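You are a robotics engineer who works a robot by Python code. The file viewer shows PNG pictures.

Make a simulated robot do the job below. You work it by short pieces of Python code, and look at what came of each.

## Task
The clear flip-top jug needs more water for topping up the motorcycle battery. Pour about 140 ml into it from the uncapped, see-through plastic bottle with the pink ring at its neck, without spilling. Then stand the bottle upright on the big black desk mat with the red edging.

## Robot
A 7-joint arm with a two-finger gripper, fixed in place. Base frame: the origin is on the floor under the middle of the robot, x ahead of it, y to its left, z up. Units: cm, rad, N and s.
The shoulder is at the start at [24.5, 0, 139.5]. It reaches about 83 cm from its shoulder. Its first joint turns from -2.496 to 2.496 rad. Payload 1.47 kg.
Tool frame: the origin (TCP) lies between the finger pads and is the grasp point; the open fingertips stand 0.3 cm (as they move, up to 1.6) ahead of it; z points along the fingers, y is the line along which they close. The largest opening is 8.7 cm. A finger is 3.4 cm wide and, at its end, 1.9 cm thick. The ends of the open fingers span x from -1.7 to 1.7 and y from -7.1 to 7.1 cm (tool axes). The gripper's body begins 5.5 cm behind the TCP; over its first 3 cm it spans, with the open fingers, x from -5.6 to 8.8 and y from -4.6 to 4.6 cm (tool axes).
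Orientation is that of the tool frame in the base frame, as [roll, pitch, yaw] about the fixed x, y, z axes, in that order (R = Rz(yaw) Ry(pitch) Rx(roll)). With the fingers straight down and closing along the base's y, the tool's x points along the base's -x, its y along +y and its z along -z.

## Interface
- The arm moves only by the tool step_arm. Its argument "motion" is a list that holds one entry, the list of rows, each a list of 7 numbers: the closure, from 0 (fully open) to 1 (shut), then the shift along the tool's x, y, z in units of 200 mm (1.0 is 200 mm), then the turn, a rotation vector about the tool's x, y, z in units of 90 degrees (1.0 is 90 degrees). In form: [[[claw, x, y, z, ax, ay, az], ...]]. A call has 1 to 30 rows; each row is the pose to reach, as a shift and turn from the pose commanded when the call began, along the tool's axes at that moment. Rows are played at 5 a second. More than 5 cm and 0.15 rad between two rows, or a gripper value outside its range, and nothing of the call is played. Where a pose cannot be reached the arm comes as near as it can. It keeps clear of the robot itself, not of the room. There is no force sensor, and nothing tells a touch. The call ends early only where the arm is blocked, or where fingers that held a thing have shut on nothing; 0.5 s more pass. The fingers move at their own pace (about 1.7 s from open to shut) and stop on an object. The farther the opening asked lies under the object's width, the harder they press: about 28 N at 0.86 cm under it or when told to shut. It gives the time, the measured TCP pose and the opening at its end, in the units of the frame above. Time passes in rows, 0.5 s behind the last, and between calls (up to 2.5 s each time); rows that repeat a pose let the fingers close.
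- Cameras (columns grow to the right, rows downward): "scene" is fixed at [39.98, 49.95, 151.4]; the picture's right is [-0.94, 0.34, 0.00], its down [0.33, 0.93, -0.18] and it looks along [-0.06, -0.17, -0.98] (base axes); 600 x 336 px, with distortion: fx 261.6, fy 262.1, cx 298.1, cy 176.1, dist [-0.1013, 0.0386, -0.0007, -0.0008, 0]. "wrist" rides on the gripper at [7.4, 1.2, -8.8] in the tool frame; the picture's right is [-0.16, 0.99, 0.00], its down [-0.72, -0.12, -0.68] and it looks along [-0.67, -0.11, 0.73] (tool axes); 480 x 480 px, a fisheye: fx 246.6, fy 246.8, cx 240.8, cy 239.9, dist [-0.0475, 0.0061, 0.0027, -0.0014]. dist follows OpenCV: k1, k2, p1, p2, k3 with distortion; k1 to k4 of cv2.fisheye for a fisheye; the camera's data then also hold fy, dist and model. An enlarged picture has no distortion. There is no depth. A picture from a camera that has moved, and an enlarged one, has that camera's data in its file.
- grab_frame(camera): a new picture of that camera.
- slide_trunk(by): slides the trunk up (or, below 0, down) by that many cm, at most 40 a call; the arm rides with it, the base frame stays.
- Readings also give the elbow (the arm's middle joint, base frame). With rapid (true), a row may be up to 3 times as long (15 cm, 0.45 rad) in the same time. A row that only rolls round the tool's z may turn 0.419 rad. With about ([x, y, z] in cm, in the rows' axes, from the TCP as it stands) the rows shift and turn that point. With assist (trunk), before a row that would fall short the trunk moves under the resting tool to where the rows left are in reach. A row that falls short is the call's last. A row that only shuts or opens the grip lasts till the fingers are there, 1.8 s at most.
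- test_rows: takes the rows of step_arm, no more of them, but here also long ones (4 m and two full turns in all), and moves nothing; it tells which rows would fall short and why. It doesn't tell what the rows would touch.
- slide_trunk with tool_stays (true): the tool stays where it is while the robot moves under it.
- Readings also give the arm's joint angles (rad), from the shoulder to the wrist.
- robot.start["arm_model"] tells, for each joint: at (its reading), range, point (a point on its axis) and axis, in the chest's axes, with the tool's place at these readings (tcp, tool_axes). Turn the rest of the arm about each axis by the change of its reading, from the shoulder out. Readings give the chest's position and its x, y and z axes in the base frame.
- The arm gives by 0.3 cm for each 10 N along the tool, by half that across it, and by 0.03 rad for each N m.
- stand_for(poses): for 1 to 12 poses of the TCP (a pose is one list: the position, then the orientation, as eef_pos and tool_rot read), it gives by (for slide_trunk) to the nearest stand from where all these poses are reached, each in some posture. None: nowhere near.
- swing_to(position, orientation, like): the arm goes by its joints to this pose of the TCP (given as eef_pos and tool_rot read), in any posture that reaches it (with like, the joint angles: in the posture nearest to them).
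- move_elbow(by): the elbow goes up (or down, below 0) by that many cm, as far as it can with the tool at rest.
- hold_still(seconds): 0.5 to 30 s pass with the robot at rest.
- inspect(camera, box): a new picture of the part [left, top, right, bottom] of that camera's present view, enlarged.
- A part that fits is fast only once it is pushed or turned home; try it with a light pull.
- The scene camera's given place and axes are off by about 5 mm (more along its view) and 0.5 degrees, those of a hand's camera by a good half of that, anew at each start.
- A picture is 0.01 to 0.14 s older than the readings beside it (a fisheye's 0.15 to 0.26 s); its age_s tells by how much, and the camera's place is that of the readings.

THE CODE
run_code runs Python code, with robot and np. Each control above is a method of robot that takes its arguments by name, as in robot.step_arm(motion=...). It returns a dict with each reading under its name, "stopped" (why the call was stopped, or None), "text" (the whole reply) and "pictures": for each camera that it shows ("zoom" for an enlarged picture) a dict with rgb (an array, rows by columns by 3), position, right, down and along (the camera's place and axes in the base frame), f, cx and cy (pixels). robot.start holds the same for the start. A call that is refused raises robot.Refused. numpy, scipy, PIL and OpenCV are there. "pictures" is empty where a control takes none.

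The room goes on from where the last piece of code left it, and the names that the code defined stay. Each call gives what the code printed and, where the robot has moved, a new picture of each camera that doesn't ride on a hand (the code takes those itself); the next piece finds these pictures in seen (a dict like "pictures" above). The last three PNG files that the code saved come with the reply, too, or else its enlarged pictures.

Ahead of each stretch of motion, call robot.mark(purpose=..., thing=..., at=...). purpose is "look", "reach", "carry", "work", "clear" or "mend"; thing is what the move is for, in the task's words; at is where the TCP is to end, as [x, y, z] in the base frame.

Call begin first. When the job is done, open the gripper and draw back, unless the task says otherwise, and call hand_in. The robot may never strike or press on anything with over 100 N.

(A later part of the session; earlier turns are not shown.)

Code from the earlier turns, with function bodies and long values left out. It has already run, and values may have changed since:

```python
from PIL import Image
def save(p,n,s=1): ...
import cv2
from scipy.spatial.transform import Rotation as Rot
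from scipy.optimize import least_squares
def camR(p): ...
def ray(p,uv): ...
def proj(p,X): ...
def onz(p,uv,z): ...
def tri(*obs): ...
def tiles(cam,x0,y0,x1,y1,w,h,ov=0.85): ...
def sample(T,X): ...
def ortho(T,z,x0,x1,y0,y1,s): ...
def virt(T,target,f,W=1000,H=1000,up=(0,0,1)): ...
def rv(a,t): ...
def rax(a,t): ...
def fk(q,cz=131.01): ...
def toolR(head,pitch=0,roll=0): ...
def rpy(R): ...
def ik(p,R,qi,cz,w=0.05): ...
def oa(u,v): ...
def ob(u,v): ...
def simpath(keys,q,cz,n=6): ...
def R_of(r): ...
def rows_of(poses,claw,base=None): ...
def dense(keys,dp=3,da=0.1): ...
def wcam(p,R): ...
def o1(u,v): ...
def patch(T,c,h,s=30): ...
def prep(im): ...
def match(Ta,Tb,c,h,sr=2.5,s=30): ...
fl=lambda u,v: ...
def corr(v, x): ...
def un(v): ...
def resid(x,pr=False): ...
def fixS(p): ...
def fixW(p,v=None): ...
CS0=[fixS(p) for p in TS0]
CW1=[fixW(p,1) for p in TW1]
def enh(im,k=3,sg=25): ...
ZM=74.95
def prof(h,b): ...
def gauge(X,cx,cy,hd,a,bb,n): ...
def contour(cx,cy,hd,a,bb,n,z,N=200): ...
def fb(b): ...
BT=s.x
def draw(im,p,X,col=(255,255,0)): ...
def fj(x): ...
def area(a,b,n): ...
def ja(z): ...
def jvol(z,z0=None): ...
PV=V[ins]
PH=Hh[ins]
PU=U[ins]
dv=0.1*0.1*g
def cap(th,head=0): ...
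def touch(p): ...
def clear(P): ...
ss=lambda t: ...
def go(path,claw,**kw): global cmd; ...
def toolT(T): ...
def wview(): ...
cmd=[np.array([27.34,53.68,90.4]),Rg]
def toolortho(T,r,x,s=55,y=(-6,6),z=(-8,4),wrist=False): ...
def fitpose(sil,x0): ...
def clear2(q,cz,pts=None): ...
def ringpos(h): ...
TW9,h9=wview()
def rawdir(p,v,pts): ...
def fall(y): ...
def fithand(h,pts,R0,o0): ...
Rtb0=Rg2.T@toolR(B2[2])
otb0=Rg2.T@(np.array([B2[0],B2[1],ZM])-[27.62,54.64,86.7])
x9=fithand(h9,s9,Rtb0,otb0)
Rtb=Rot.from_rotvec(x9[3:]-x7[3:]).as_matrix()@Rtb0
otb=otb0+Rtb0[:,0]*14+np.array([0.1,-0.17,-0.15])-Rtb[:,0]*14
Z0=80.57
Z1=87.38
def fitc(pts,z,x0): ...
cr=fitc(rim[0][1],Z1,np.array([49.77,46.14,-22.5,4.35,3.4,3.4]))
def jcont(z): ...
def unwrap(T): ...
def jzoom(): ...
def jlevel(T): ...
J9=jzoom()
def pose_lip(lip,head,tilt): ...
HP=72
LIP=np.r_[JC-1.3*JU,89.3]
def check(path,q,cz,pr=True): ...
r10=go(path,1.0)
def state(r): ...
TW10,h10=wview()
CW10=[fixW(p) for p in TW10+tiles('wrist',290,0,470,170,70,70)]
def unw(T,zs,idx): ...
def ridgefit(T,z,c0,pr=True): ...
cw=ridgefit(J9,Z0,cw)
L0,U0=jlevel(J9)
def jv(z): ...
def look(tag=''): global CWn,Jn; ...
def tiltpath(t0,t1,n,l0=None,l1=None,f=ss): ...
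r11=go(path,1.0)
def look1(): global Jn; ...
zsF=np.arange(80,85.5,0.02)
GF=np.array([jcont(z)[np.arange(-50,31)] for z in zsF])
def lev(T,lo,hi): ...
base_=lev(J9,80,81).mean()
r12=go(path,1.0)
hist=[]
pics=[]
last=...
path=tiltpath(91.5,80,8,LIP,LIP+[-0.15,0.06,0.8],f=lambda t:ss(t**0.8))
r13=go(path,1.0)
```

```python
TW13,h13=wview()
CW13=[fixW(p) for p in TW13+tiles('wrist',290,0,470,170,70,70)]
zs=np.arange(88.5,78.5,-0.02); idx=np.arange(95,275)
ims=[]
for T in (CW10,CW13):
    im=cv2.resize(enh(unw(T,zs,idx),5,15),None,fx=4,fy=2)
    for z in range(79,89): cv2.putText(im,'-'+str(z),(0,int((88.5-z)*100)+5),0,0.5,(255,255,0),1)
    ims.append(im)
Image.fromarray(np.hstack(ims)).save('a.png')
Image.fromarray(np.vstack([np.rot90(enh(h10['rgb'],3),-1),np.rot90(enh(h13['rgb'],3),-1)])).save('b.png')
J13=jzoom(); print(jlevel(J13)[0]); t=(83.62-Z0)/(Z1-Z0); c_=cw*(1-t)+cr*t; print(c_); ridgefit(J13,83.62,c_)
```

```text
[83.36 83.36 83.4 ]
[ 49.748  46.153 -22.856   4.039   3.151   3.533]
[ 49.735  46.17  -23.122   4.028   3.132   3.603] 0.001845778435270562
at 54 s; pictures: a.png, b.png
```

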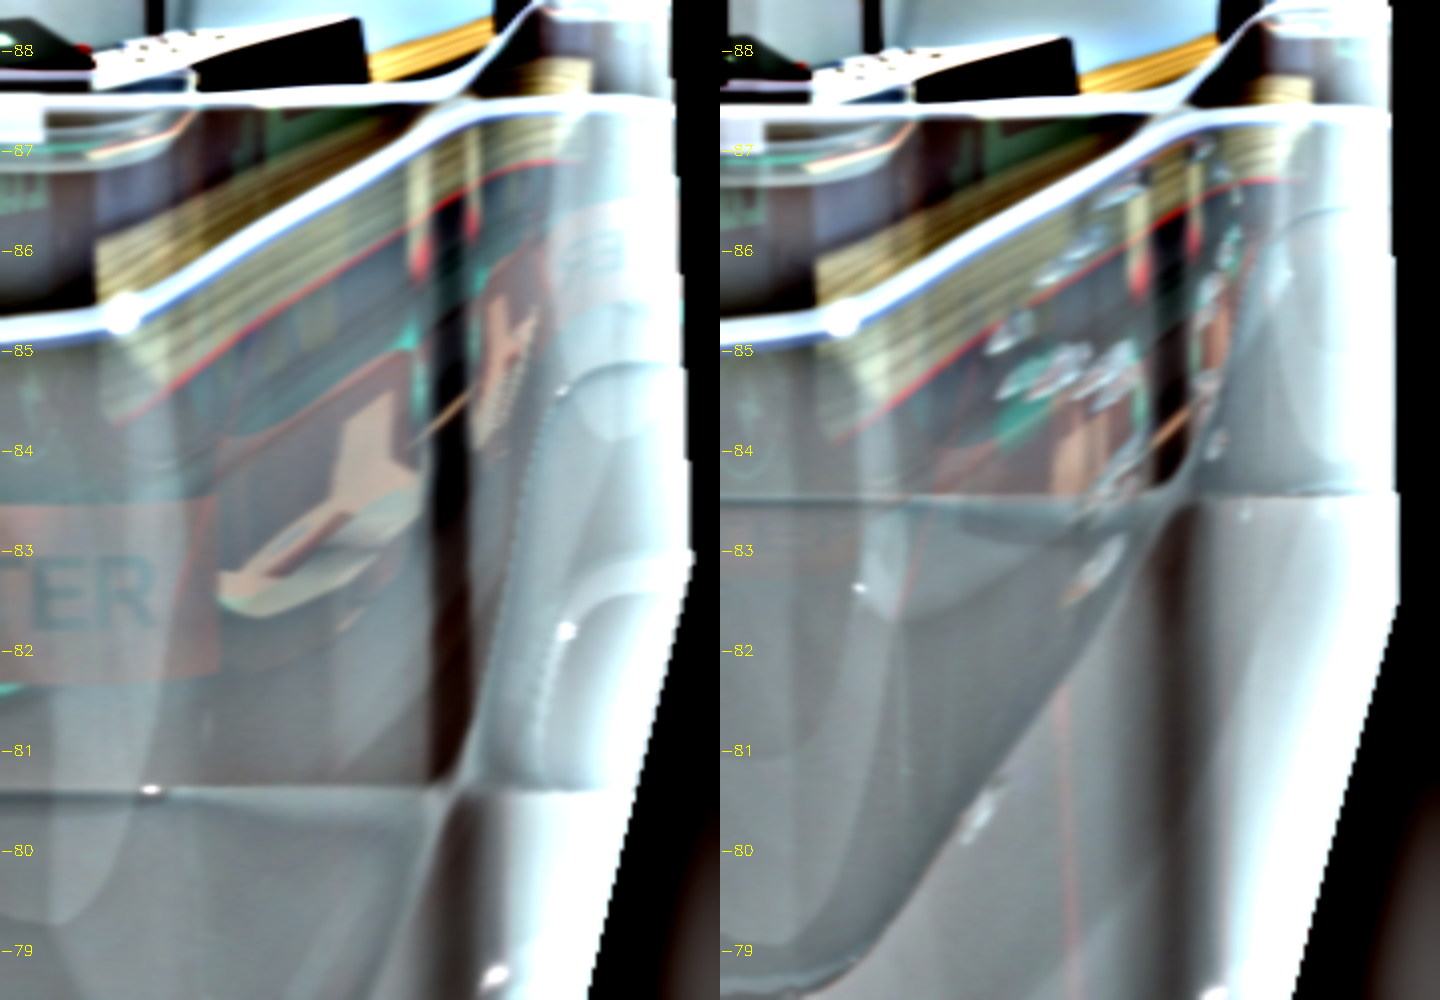

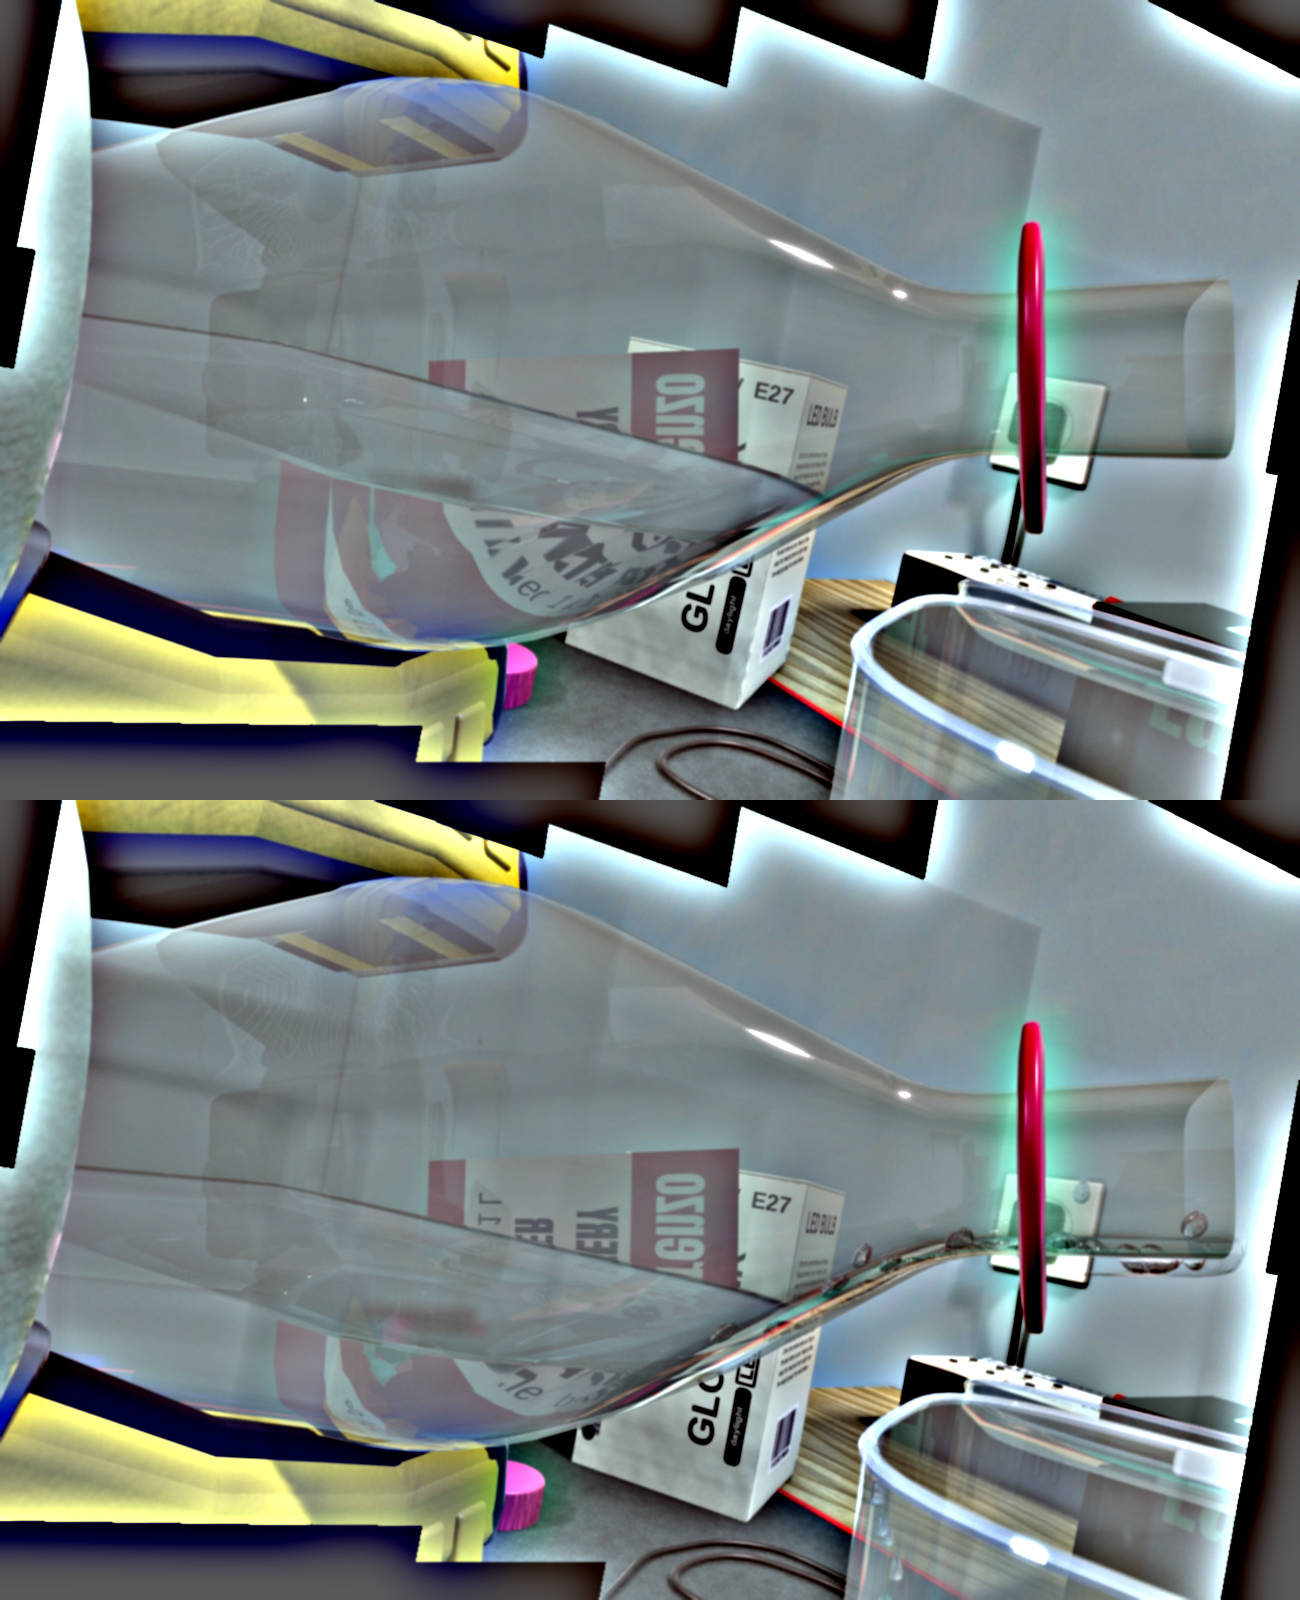

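```python
Rtc=Rot.from_rotvec(x9[3:]).as_matrix()@Rtb0; otc=otb0+Rtb0[:,0]*14+x9[:3]-Rtc[:,0]*14
def hit(h,uv,far):
    ts=np.linspace(3,30,6000); X=(h['position']+ray(h,uv)*ts[:,None]-otc)@Rtc; k=prof(X[:,0],BT)
    m=((np.abs(X[:,2]/(BT[3]*k-0.07))**BT[5]+np.abs(X[:,1]/(BT[4]*k-0.06))**BT[5])<1)&(X[:,0]>0.1); return X[m][-1 if far else 0]
def bvol(h,far,near,r):
    P=np.array([hit(h,(y,1299-x),1) for x,y in far]+[hit(h,(y,1299-x),0) for x,y in near])
    c=np.linalg.lstsq(np.c_[np.ones(len(P)),P[:,0],P[:,2]],P[:,1],rcond=None)[0]
    up=(R_of(r)@Rtc)[2]; lv=P@up
    print(np.degrees(c[1:]),(PV>c[0]+c[1]*PH+c[2]*PU).sum()*dv,lv,(PH*up[0]+PV*up[1]+PU*up[2]<lv.mean()).sum()*dv)
bvol(h10,[(440,386),(630,436),(738,463)],[(100,389),(300,462),(470,500)],r10)
bvol(h13,[(440,418),(630,463),(738,491)],[(100,452),(300,522),(460,552)],r13)
print(jv(Z0+3.03))
```

```text
[12.105  1.323] 482.0320000000001 [1.632 1.611 1.632 1.704 1.665 1.703] 481.45800000000014
[10.173  1.266] 359.3945000000001 [0.602 0.56  0.498 0.596 0.549 0.592] 353.2325000000001
134.4228722440028
at 54 s; pictures: none, as the robot has not moved
```

```python
def trace(h,pts,step=12,w=7):
    g=cv2.GaussianBlur(np.ascontiguousarray(np.rot90(h['rgb'],-1)).astype(np.float32).mean(2),(0,0),1.0); out=[]
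    for (x0,y0),(x1,y1) in pts:
        sl=(y1-y0)/(x1-x0)
        for x in range(x0,x1,step):
            dy=np.arange(-w,w,0.1); dx=np.arange(-5,6); X=(x+dx[None]+0*dy[:,None]).astype(np.float32); Y=(y0+sl*(X-x0)+dy[:,None]).astype(np.float32)
            p=cv2.remap(g,X,Y,cv2.INTER_CUBIC).mean(1); p=p-np.linspace(p[0],p[-1],len(p)); out.append((x,y0+sl*(x-x0)+dy[p.argmin()]))
    return out
ims=[]
for h,pts,r in [(h10,[((95,317),(270,340)),((315,351),(420,380)),((475,396),(570,421)),((750,467),(800,486))],r10),(h13,[((90,368),(270,384)),((315,392),(420,414)),((470,425),(625,462)),((748,494),(775,501))],r13)]:
    tp=trace(h,pts); P=np.array([hit(h,(y,1299-x),1) for x,y in tp]); A=np.c_[np.ones(len(P)),P[:,0],P[:,2]]
    c=least_squares(lambda c:A@c-P[:,1],[0,0.2,0],loss='soft_l1',f_scale=0.01).x; up=(R_of(r)@Rtc)[2]
    print(np.degrees(c[1:]),np.degrees([-up[0]/up[1],-up[2]/up[1]]),(PV>c[0]+c[1]*PH+c[2]*PU).sum()*dv,np.round(A@c-P[:,1],2))
    im=np.ascontiguousarray(np.rot90(enh(h['rgb'],4),-1))
    for x,y in tp: cv2.circle(im,(x,int(round(y))),1,(255,255,0),-1)
    ims.append(cv2.resize(im[280:600,50:880],None,fx=2,fy=2))
Image.fromarray(np.vstack(ims)).save('a.png')
```

```text
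[12.291  0.967] [12.059  0.939] 479.7790000000001 [ 0.    0.01  0.    0.    0.    0.   -0.   -0.   -0.   -0.   -0.   -0.01 -0.01 -0.01 -0.02  0.01  0.01  0.    0.01  0.01  0.01  0.01  0.01  0.01 -0.01  0.01
 -0.   -0.   -0.01 -0.01  0.   -0.   -0.01 -0.    0.01  0.   -0.  ]
[9.579 0.9  ] [9.609 0.998] 343.41800000000006 [ 0.01  0.    0.    0.   -0.    0.   -0.   -0.   -0.   -0.   -0.01 -0.   -0.01 -0.01 -0.02  0.01  0.    0.01  0.01  0.01  0.01  0.    0.01  0.01 -0.01 -0.01
 -0.   -0.    0.   -0.01 -0.01 -0.   -0.   -0.    0.01  0.01  0.   -0.01 -0.01  0.01]
at 54 s; pictures: a.png
```

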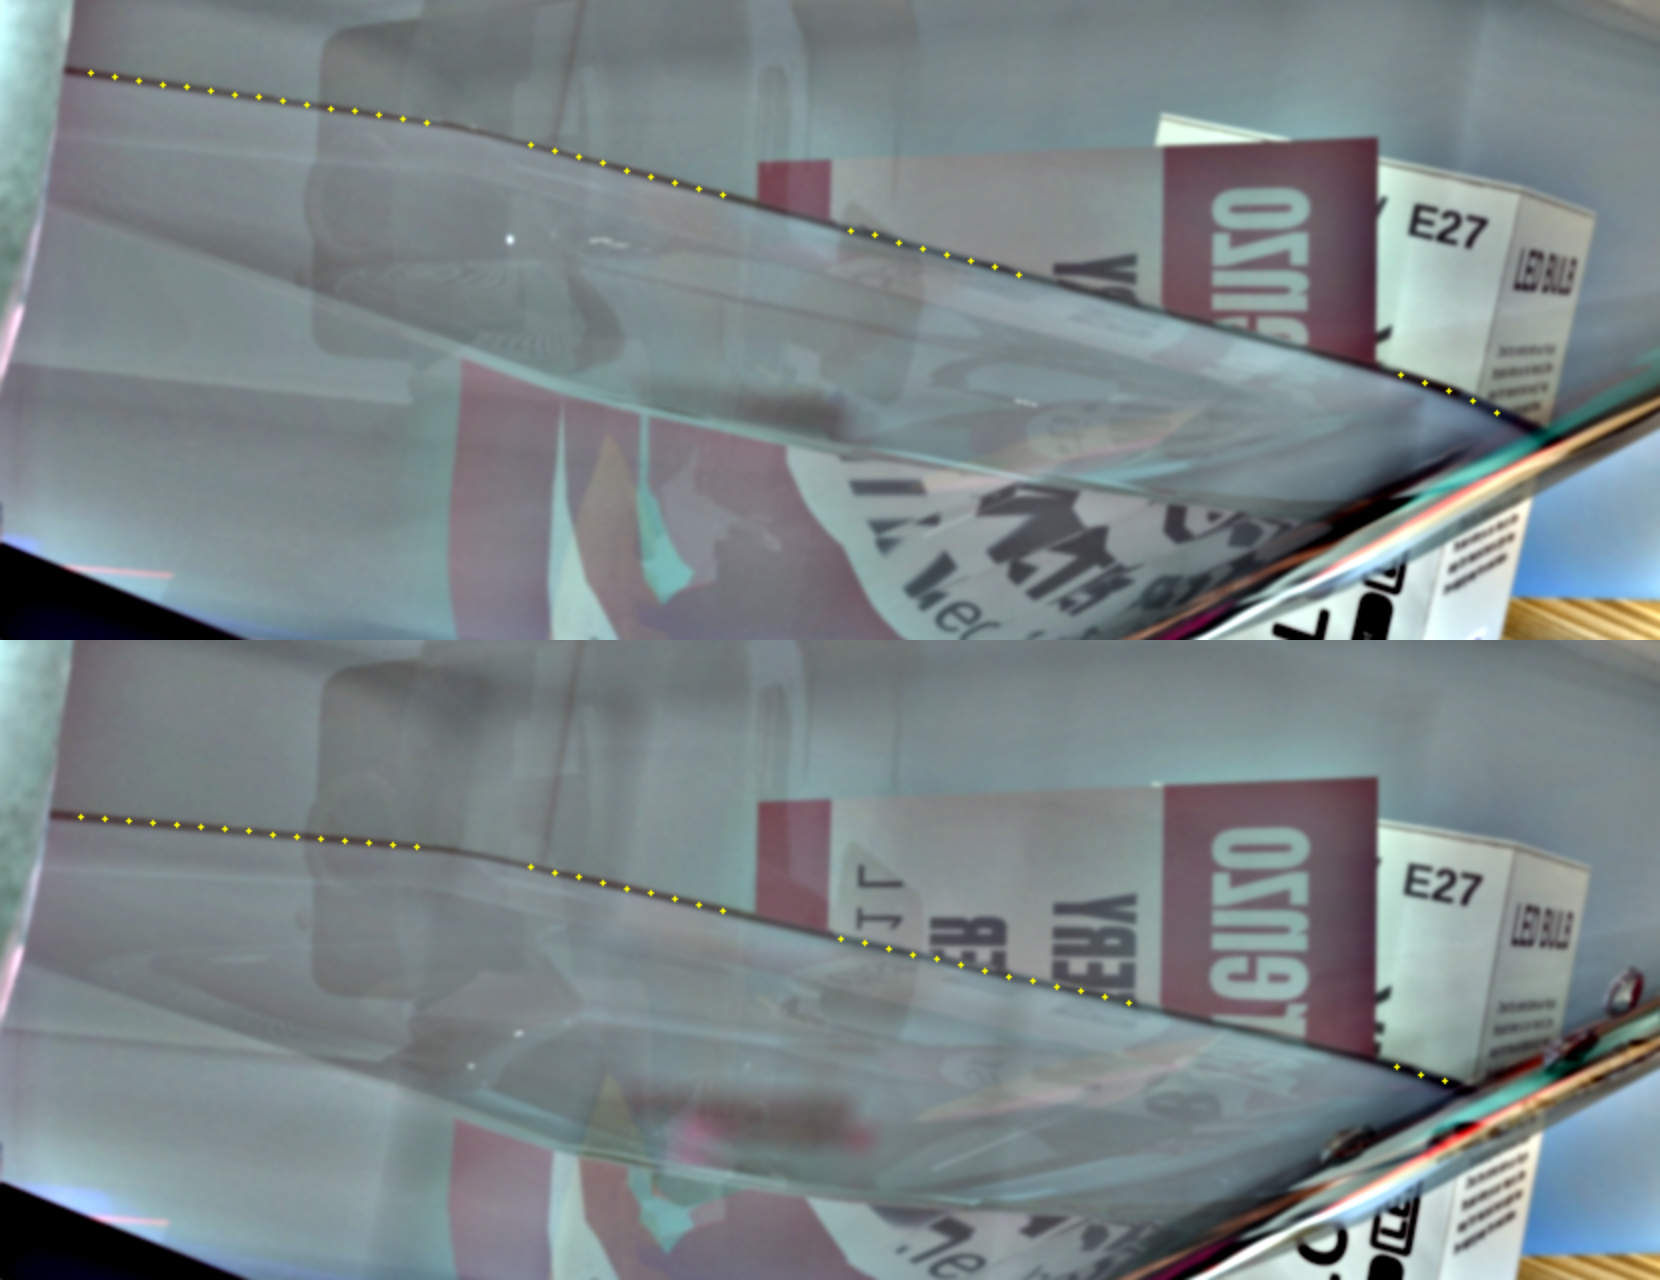

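```python
HS=110; Rs=toolR(HS)@Rtb.T; ps=np.array([28.5,57.2,ZM])-Rs@otb; print(ps); ps[2]=86.5
p0=cmd[0].copy(); ph=ps+[0,0,0.0]; path=[]; N=28
for t in np.linspace(0,1,N+1)[1:]:
    a=ss((t-0.03)/0.75); hd=HP+(HS-HP)*ss((t-0.1)/0.68); tl=80*(1-ss(t/0.68))
    p=p0+(ps-p0)*a; p[2]=p0[2]+0.8*ss(t/0.3)-(p0[2]+0.8-ps[2])*ss((t-0.5)/0.5)
    path.append((p,toolR(hd,0,tl)@Rtb.T))
check(path[1::2],np.array(r13['joint angles']),118.4)
back=[(ps-7*ss(t)*toolR(HS)[:,2]+[0,0,5*ss(t)],Rs) for t in (0.5,1)]
tt=robot.test_rows(motion=[rows_of(path+back,1.0)])['text']; print(tt)
if 'every row' in tt:
    robot.mark(purpose='carry',thing='see-through plastic bottle, to stand upright on the black desk mat',at=[float(v) for v in ps])
    r14=go(path,1.0); state(r14)
    print('base',np.array(r14['eef_pos'])+R_of(r14)@otb)
    TW14,h14=wview()
    CS14=[fixS(p) for p in tiles('scene',205,140,400,260,100,56)]
    Image.fromarray(ortho(CS14,85,16,58,34,68,28)).save('a.png')
    Image.fromarray(np.hstack([enh(h9['rgb'],2),enh(h14['rgb'],2)])).save('b.png')
```

```text
[29.391 55.139 86.58 ]
[38.381 47.62  89.266] lip [48.252 46.77  90.63 ] [-0.594 -0.031 -0.513  0.373  0.649 -0.233  2.753] 0.0 minz 84.0 jug 2.0 3.5 bat 3.1 2.9
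[37.906 48.017 89.523] lip [47.571 47.308 91.995] [-0.636 -0.024 -0.509  0.378  0.612 -0.224  2.694] 0.0 minz 83.1 jug 3.0 3.9 bat 3.9 3.4
[37.087 48.702 89.793] lip [46.24  48.548 93.821] [-0.681 -0.01  -0.493  0.381  0.563 -0.224  2.619] 0.0 minz 81.8 jug 4.5 4.7 bat 5.2 4.0
[36.017 49.598 89.946] lip [44.177 50.288 95.687] [-0.723  0.008 -0.464  0.381  0.533 -0.231  2.518] 0.0 minz 80.3 jug 6.1 4.6 bat 6.6 4.6
[34.789 50.624 89.951] lip [41.428 52.202 97.263] [-0.759  0.031 -0.424  0.375  0.543 -0.241  2.383] 0.0 minz 79.0 jug 7.8 5.2 bat 7.0 5.1
[33.499 51.704 89.951] lip [38.243 53.948 98.465] [-0.787  0.055 -0.383  0.363  0.588 -0.252  2.221] 0.0 minz 78.2 jug 9.6 6.1 bat 6.5 5.4
[32.24  52.757 89.951] lip [35.044 55.304 99.207] [-0.804  0.08  -0.347  0.345  0.658 -0.262  2.046] 0.0 minz 78.0 jug 11.3 7.5 bat 6.8 5.6
[31.105 53.706 89.76 ] lip [32.299 56.235 99.362] [-0.808  0.106 -0.32   0.32   0.748 -0.27   1.872] 0.0 minz 77.9 jug 12.5 8.4 bat 7.5 5.3
[30.19  54.471 89.267] lip [30.407 56.865 98.975] [-0.8    0.129 -0.3    0.288  0.847 -0.274  1.725] 0.0 minz 77.6 jug 13.5 8.6 bat 8.1 4.7
[29.588 54.975 88.593] lip [29.568 57.338 98.311] [-0.788  0.149 -0.287  0.258  0.937 -0.275  1.637] 0.0 minz 77.0 jug 14.2 8.5 bat 8.7 3.8
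[29.391 55.139 87.858] lip [29.33  57.502 97.576] [-0.781  0.158 -0.279  0.238  1.    -0.272  1.576] 0.0 minz 76.2 jug 14.4 8.4 bat 8.9 3.1
[29.391 55.139 87.184] lip [29.33  57.502 96.902] [-0.778  0.162 -0.274  0.226  1.044 -0.267  1.529] 0.0 minz 75.6 jug 14.4 8.4 bat 8.9 2.5
[29.391 55.139 86.691] lip [29.33  57.502 96.409] [-0.776  0.164 -0.27   0.217  1.078 -0.263  1.492] 0.0 minz 75.1 jug 14.4 8.5 bat 8.9 2.2
[29.391 55.139 86.5  ] lip [29.33  57.502 96.218] [-0.776  0.166 -0.268  0.214  1.092 -0.262  1.477] 0.0 minz 74.9 jug 14.4 8.5 bat 9.0 2.2
every row is in reach
time: 59.3
eef_pos: [29.37, 55.09, 86.67]
tool_rot: [-3.095, -1.472, 1.867]
width: 6.27
joint angles: [-0.885, 0.168, -0.206, 0.229, 1.178, -0.257, 1.52]
elbow: [30.9, 20.28, 90.95]
joints allow a turn about the tool's z of: [2.793, -4.538]
trunk travel left (down, up): [-56.0, 68.0]
chest position: [-0.02, 0.01, 118.51]
chest axes: [[1.0, 0.0, 0.0], [0.0, 1.0, -0.0003], [0.0, 0.0003, 1.0]]
stopped None err [-0.021 -0.049  0.17 ] [0.149 0.22  0.416]
lip [29.385 57.442 96.391] tilt 0.42649768686108286 side 0.2239797203315349
base [28.378 57.162 75.05 ]
at 60 s; pictures: scene, a.png, b.png
```

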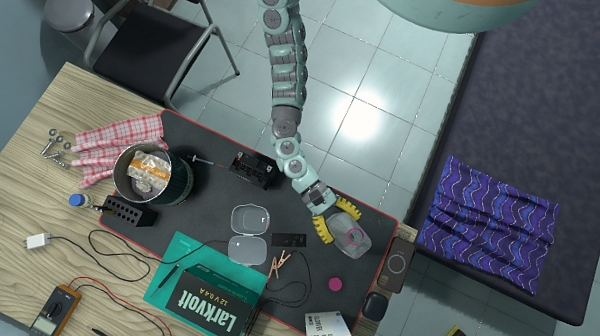

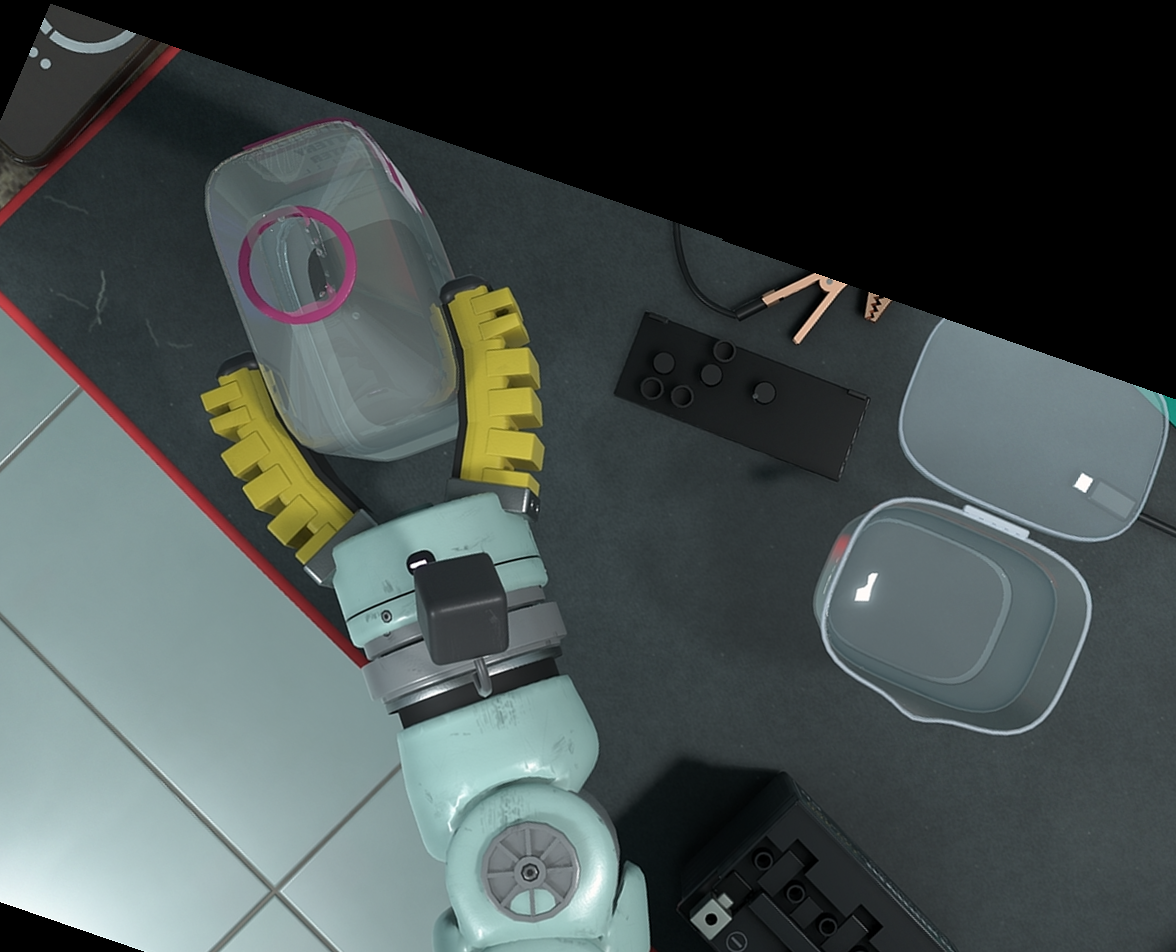

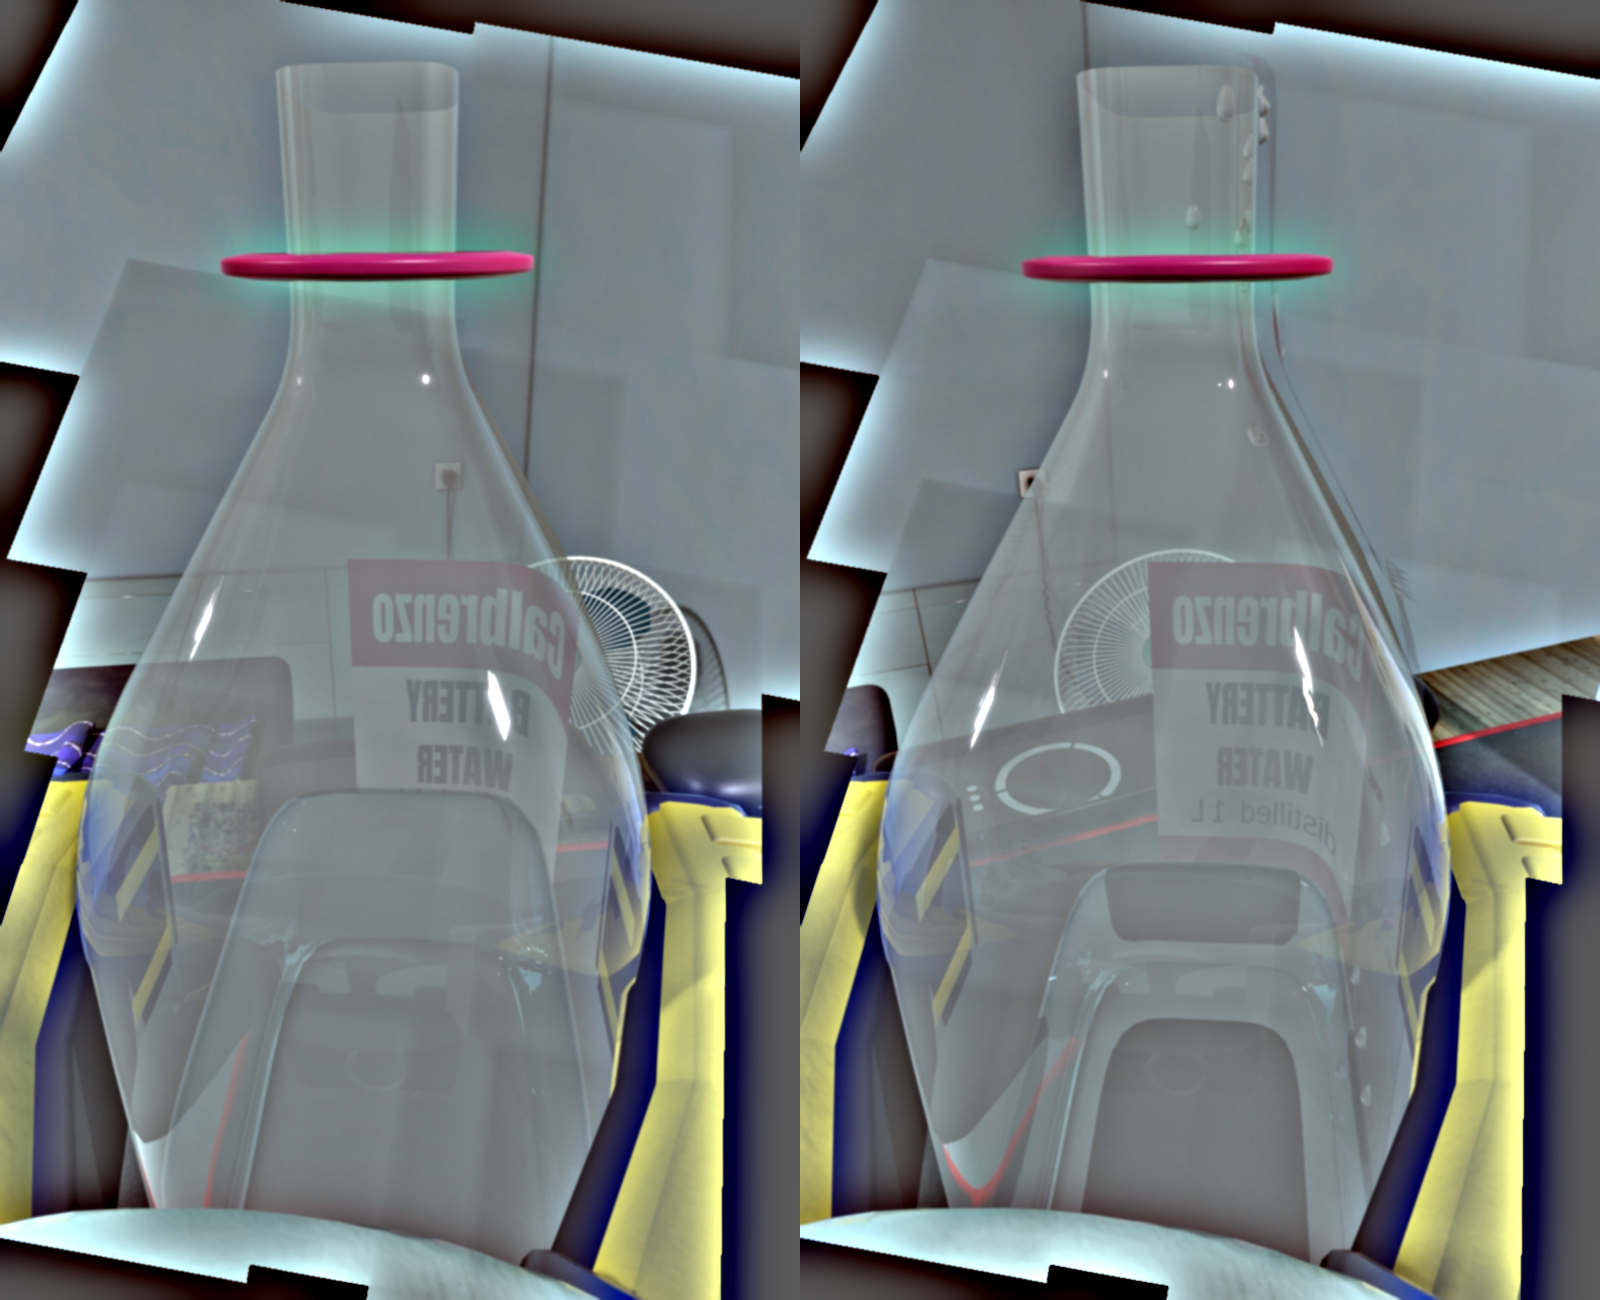

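```python
a_,b_=hit(h9,(400,791),1),hit(h14,(400,863),1); print(a_,b_,(a_[0]-b_[0]-0.05)*area(BT[3]-0.07,BT[4]-0.06,BT[5]))
pe=ps-10.5*toolR(HS)[:,2]+[0,0,11]
path=[(ps,Rs)]
for t in np.linspace(0,1,12)[1:]:
    path.append((ps+(pe-ps)*ss(t),toolR(HS-8*ss((t-0.4)/0.6))@Rtb.T))
q=np.array(r14['joint angles'])
for p,R in path:
    q,e=ik(p,R,q,118.5); print(p,q,round(e,2),round(clear2(q,118.5),1))
tt=robot.test_rows(motion=[rows_of(path,0)])['text']; print(tt)
if 'every row' in tt:
    robot.mark(purpose='clear',thing='see-through plastic bottle with the pink ring',at=[float(v) for v in pe])
    r15=go(path,0)
    w15=robot.grab_frame(camera='wrist')['pictures']['wrist']; save(w15,'w.png',2)
    CS15=[fixS(p) for p in tiles('scene',160,120,440,336,100,56)]
    Image.fromarray(np.vstack([ortho(T,ZM,8,66,30,76,20) for T in (CS0,CS15)])).save('a.png')
    L=jlevel(jzoom())[0]; print(L,[round(jv(Z0+l-l0)) for l,l0 in zip(L,L0)])
```

```text
[8.23  0.065 5.215] [6.024 0.062 5.212] 132.65633841765762
[29.391 55.139 86.5  ] [-0.885  0.17  -0.204  0.225  1.184 -0.257  1.51 ] 0.0 2.1
[29.475 54.91  86.756] [-0.885  0.165 -0.204  0.235  1.159 -0.262  1.541] 0.0 2.2
[29.704 54.279 87.459] [-0.889  0.152 -0.203  0.261  1.099 -0.275  1.618] 0.0 2.6
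[30.047 53.338 88.508] [-0.895  0.136 -0.199  0.296  1.033 -0.294  1.716] 0.0 3.6
[30.471 52.174 89.806] [-0.9    0.119 -0.193  0.335  0.976 -0.317  1.817] 0.0 5.0
[30.943 50.877 91.252] [-0.905  0.103 -0.187  0.374  0.931 -0.342  1.914] 0.0 6.3
[31.431 49.535 92.748] [-0.913  0.086 -0.182  0.414  0.886 -0.362  2.011] 0.0 7.6
[31.903 48.238 94.194] [-0.924  0.07  -0.179  0.451  0.839 -0.378  2.103] 0.0 8.7
[32.327 47.074 95.492] [-0.936  0.057 -0.177  0.484  0.795 -0.39   2.185] 0.0 9.7
[32.67  46.132 96.541] [-0.948  0.047 -0.176  0.511  0.755 -0.4    2.25 ] 0.0 10.5
[32.899 45.502 97.244] [-0.957  0.04  -0.175  0.528  0.726 -0.405  2.293] 0.0 11.1
[32.983 45.273 97.5  ] [-0.961  0.038 -0.175  0.534  0.714 -0.407  2.309] 0.0 11.4
every row is in reach
time: 64.4
eef_pos: [33.1, 45.04, 97.6]
tool_rot: [-3.132, -1.475, 1.762]
width: 8.76
joint angles: [-0.96, 0.035, -0.166, 0.534, 0.737, -0.403, 2.311]
elbow: [28.73, 13.59, 90.63]
joints allow a turn about the tool's z of: [1.222, -6.109]
trunk travel left (down, up): [-56.0, 68.0]
chest position: [-0.02, 0.04, 118.55]
chest axes: [[1.0, 0.0, 0.0001], [0.0, 1.0, 0.0001], [-0.0001, -0.0001, 1.0]]
stopped None err [ 0.117 -0.233  0.1  ] [0.002 0.386 0.219]
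[83.32 83.34 83.34] [129, 129, 130]
at 64 s; pictures: scene, w.png, a.png
```

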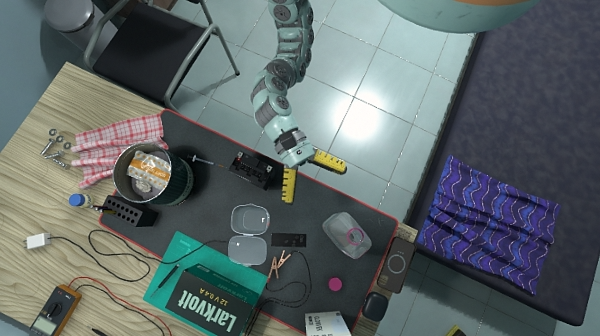

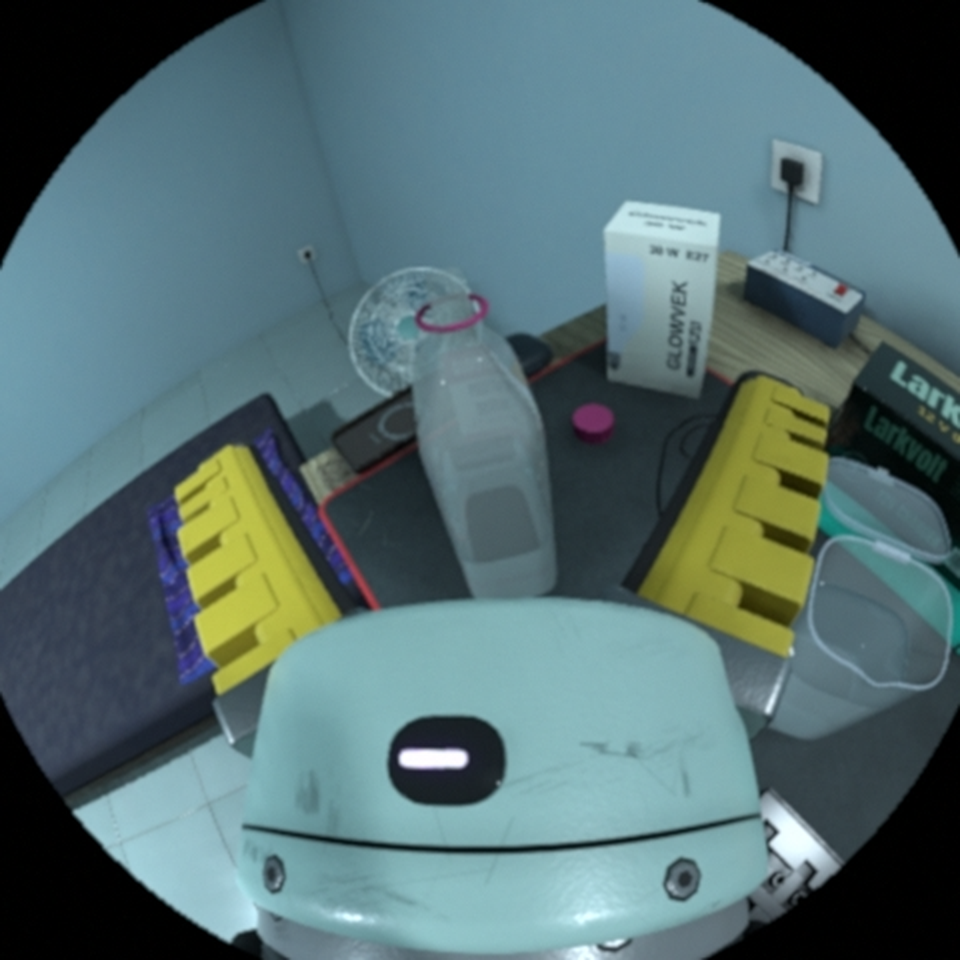

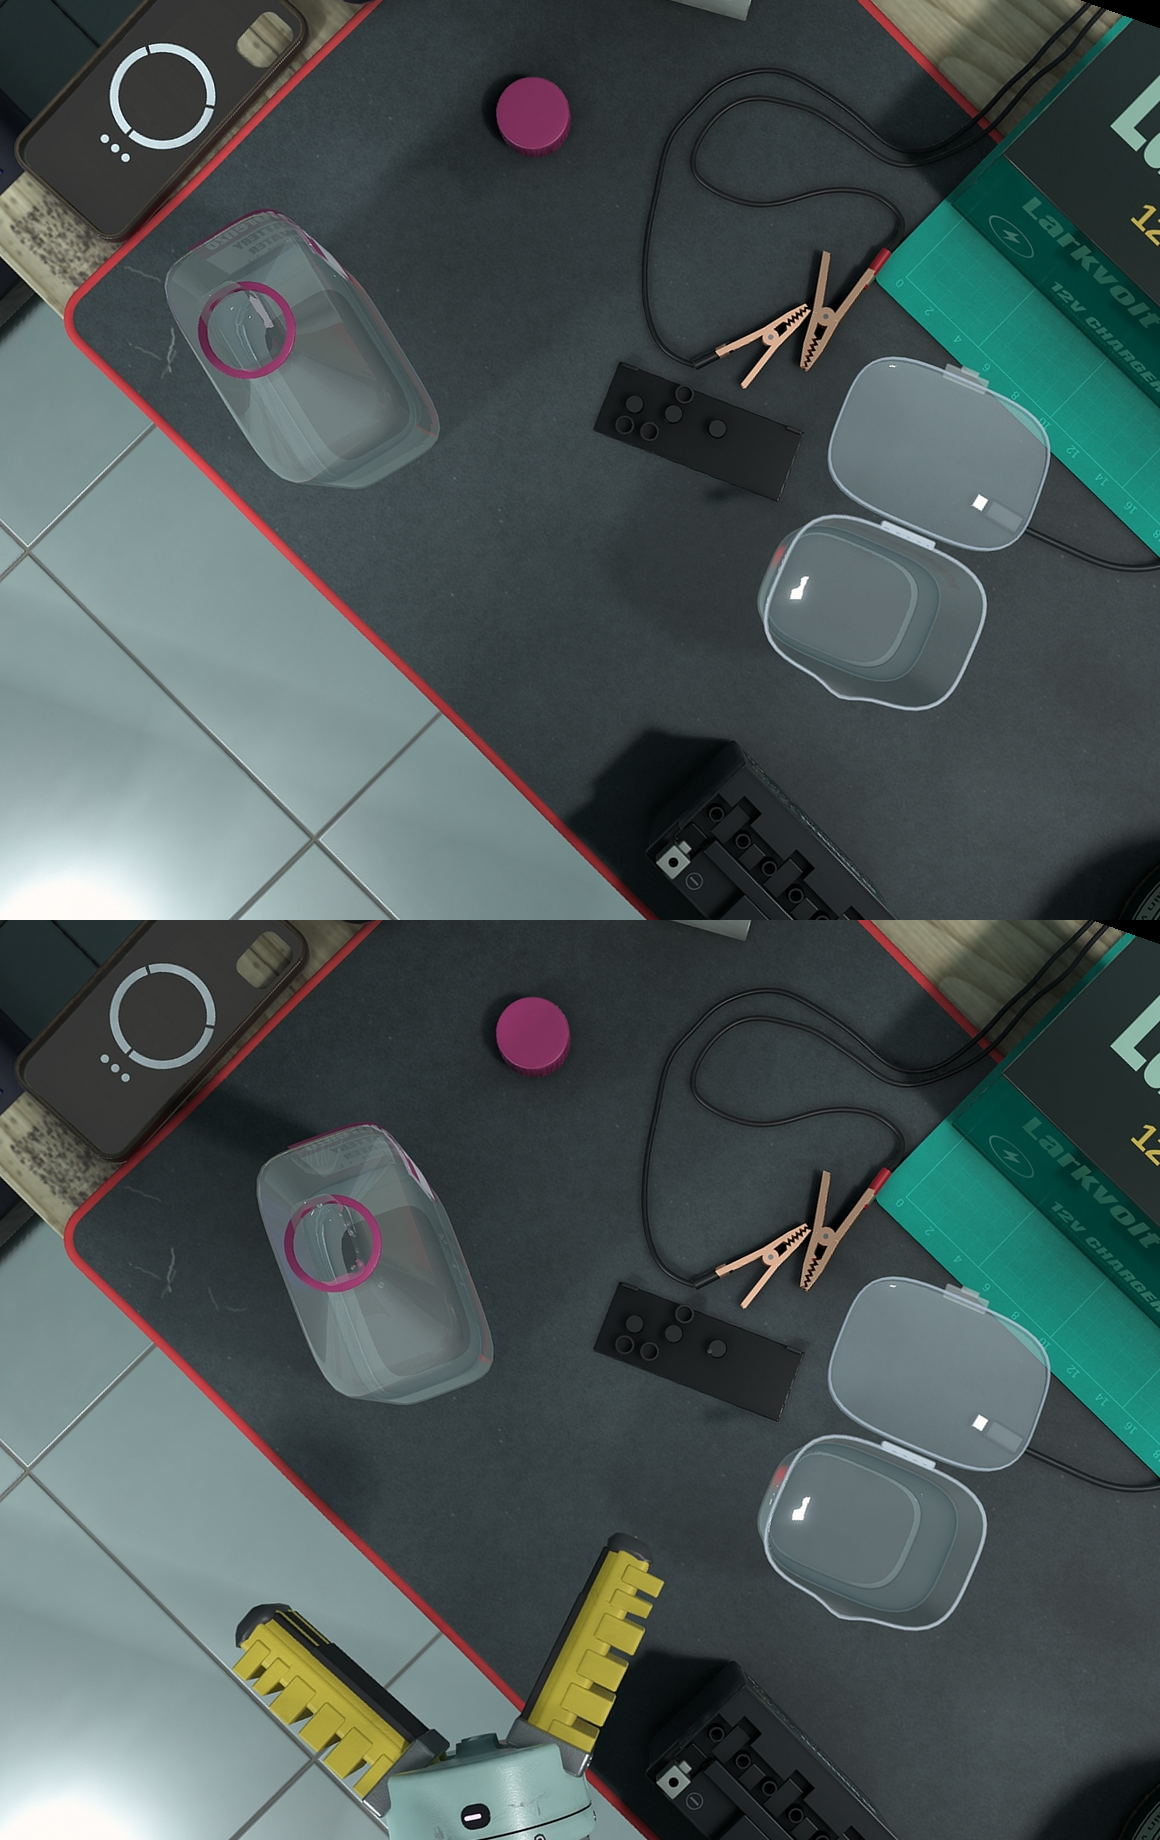

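```python
CW15=[fixW(p) for p in tiles('wrist',370,240,480,400,70,70)]
zs=np.arange(88.5,78.5,-0.02); idx=np.arange(-20,160); ims=[]
for T in (CW1,CW10,CW15):
    im=cv2.resize(enh(unw(T,zs,idx),4,15),None,fx=3,fy=2)
    for z in range(79,89): cv2.putText(im,'-'+str(z),(0,int((88.5-z)*100)+5),0,0.5,(255,255,0),1)
    ims.append(im)
Image.fromarray(np.hstack(ims)).save('a.png')
save(virt(CW15,[48,46,80],1100,800,900),'b.png')
Image.fromarray(np.vstack([enh(ortho(T,ZM,33,53,42,60,40),3) for T in (CS0,CS15)])).save('c.png')
```

```text
at 64 s; pictures: a.png, b.png, c.png
```

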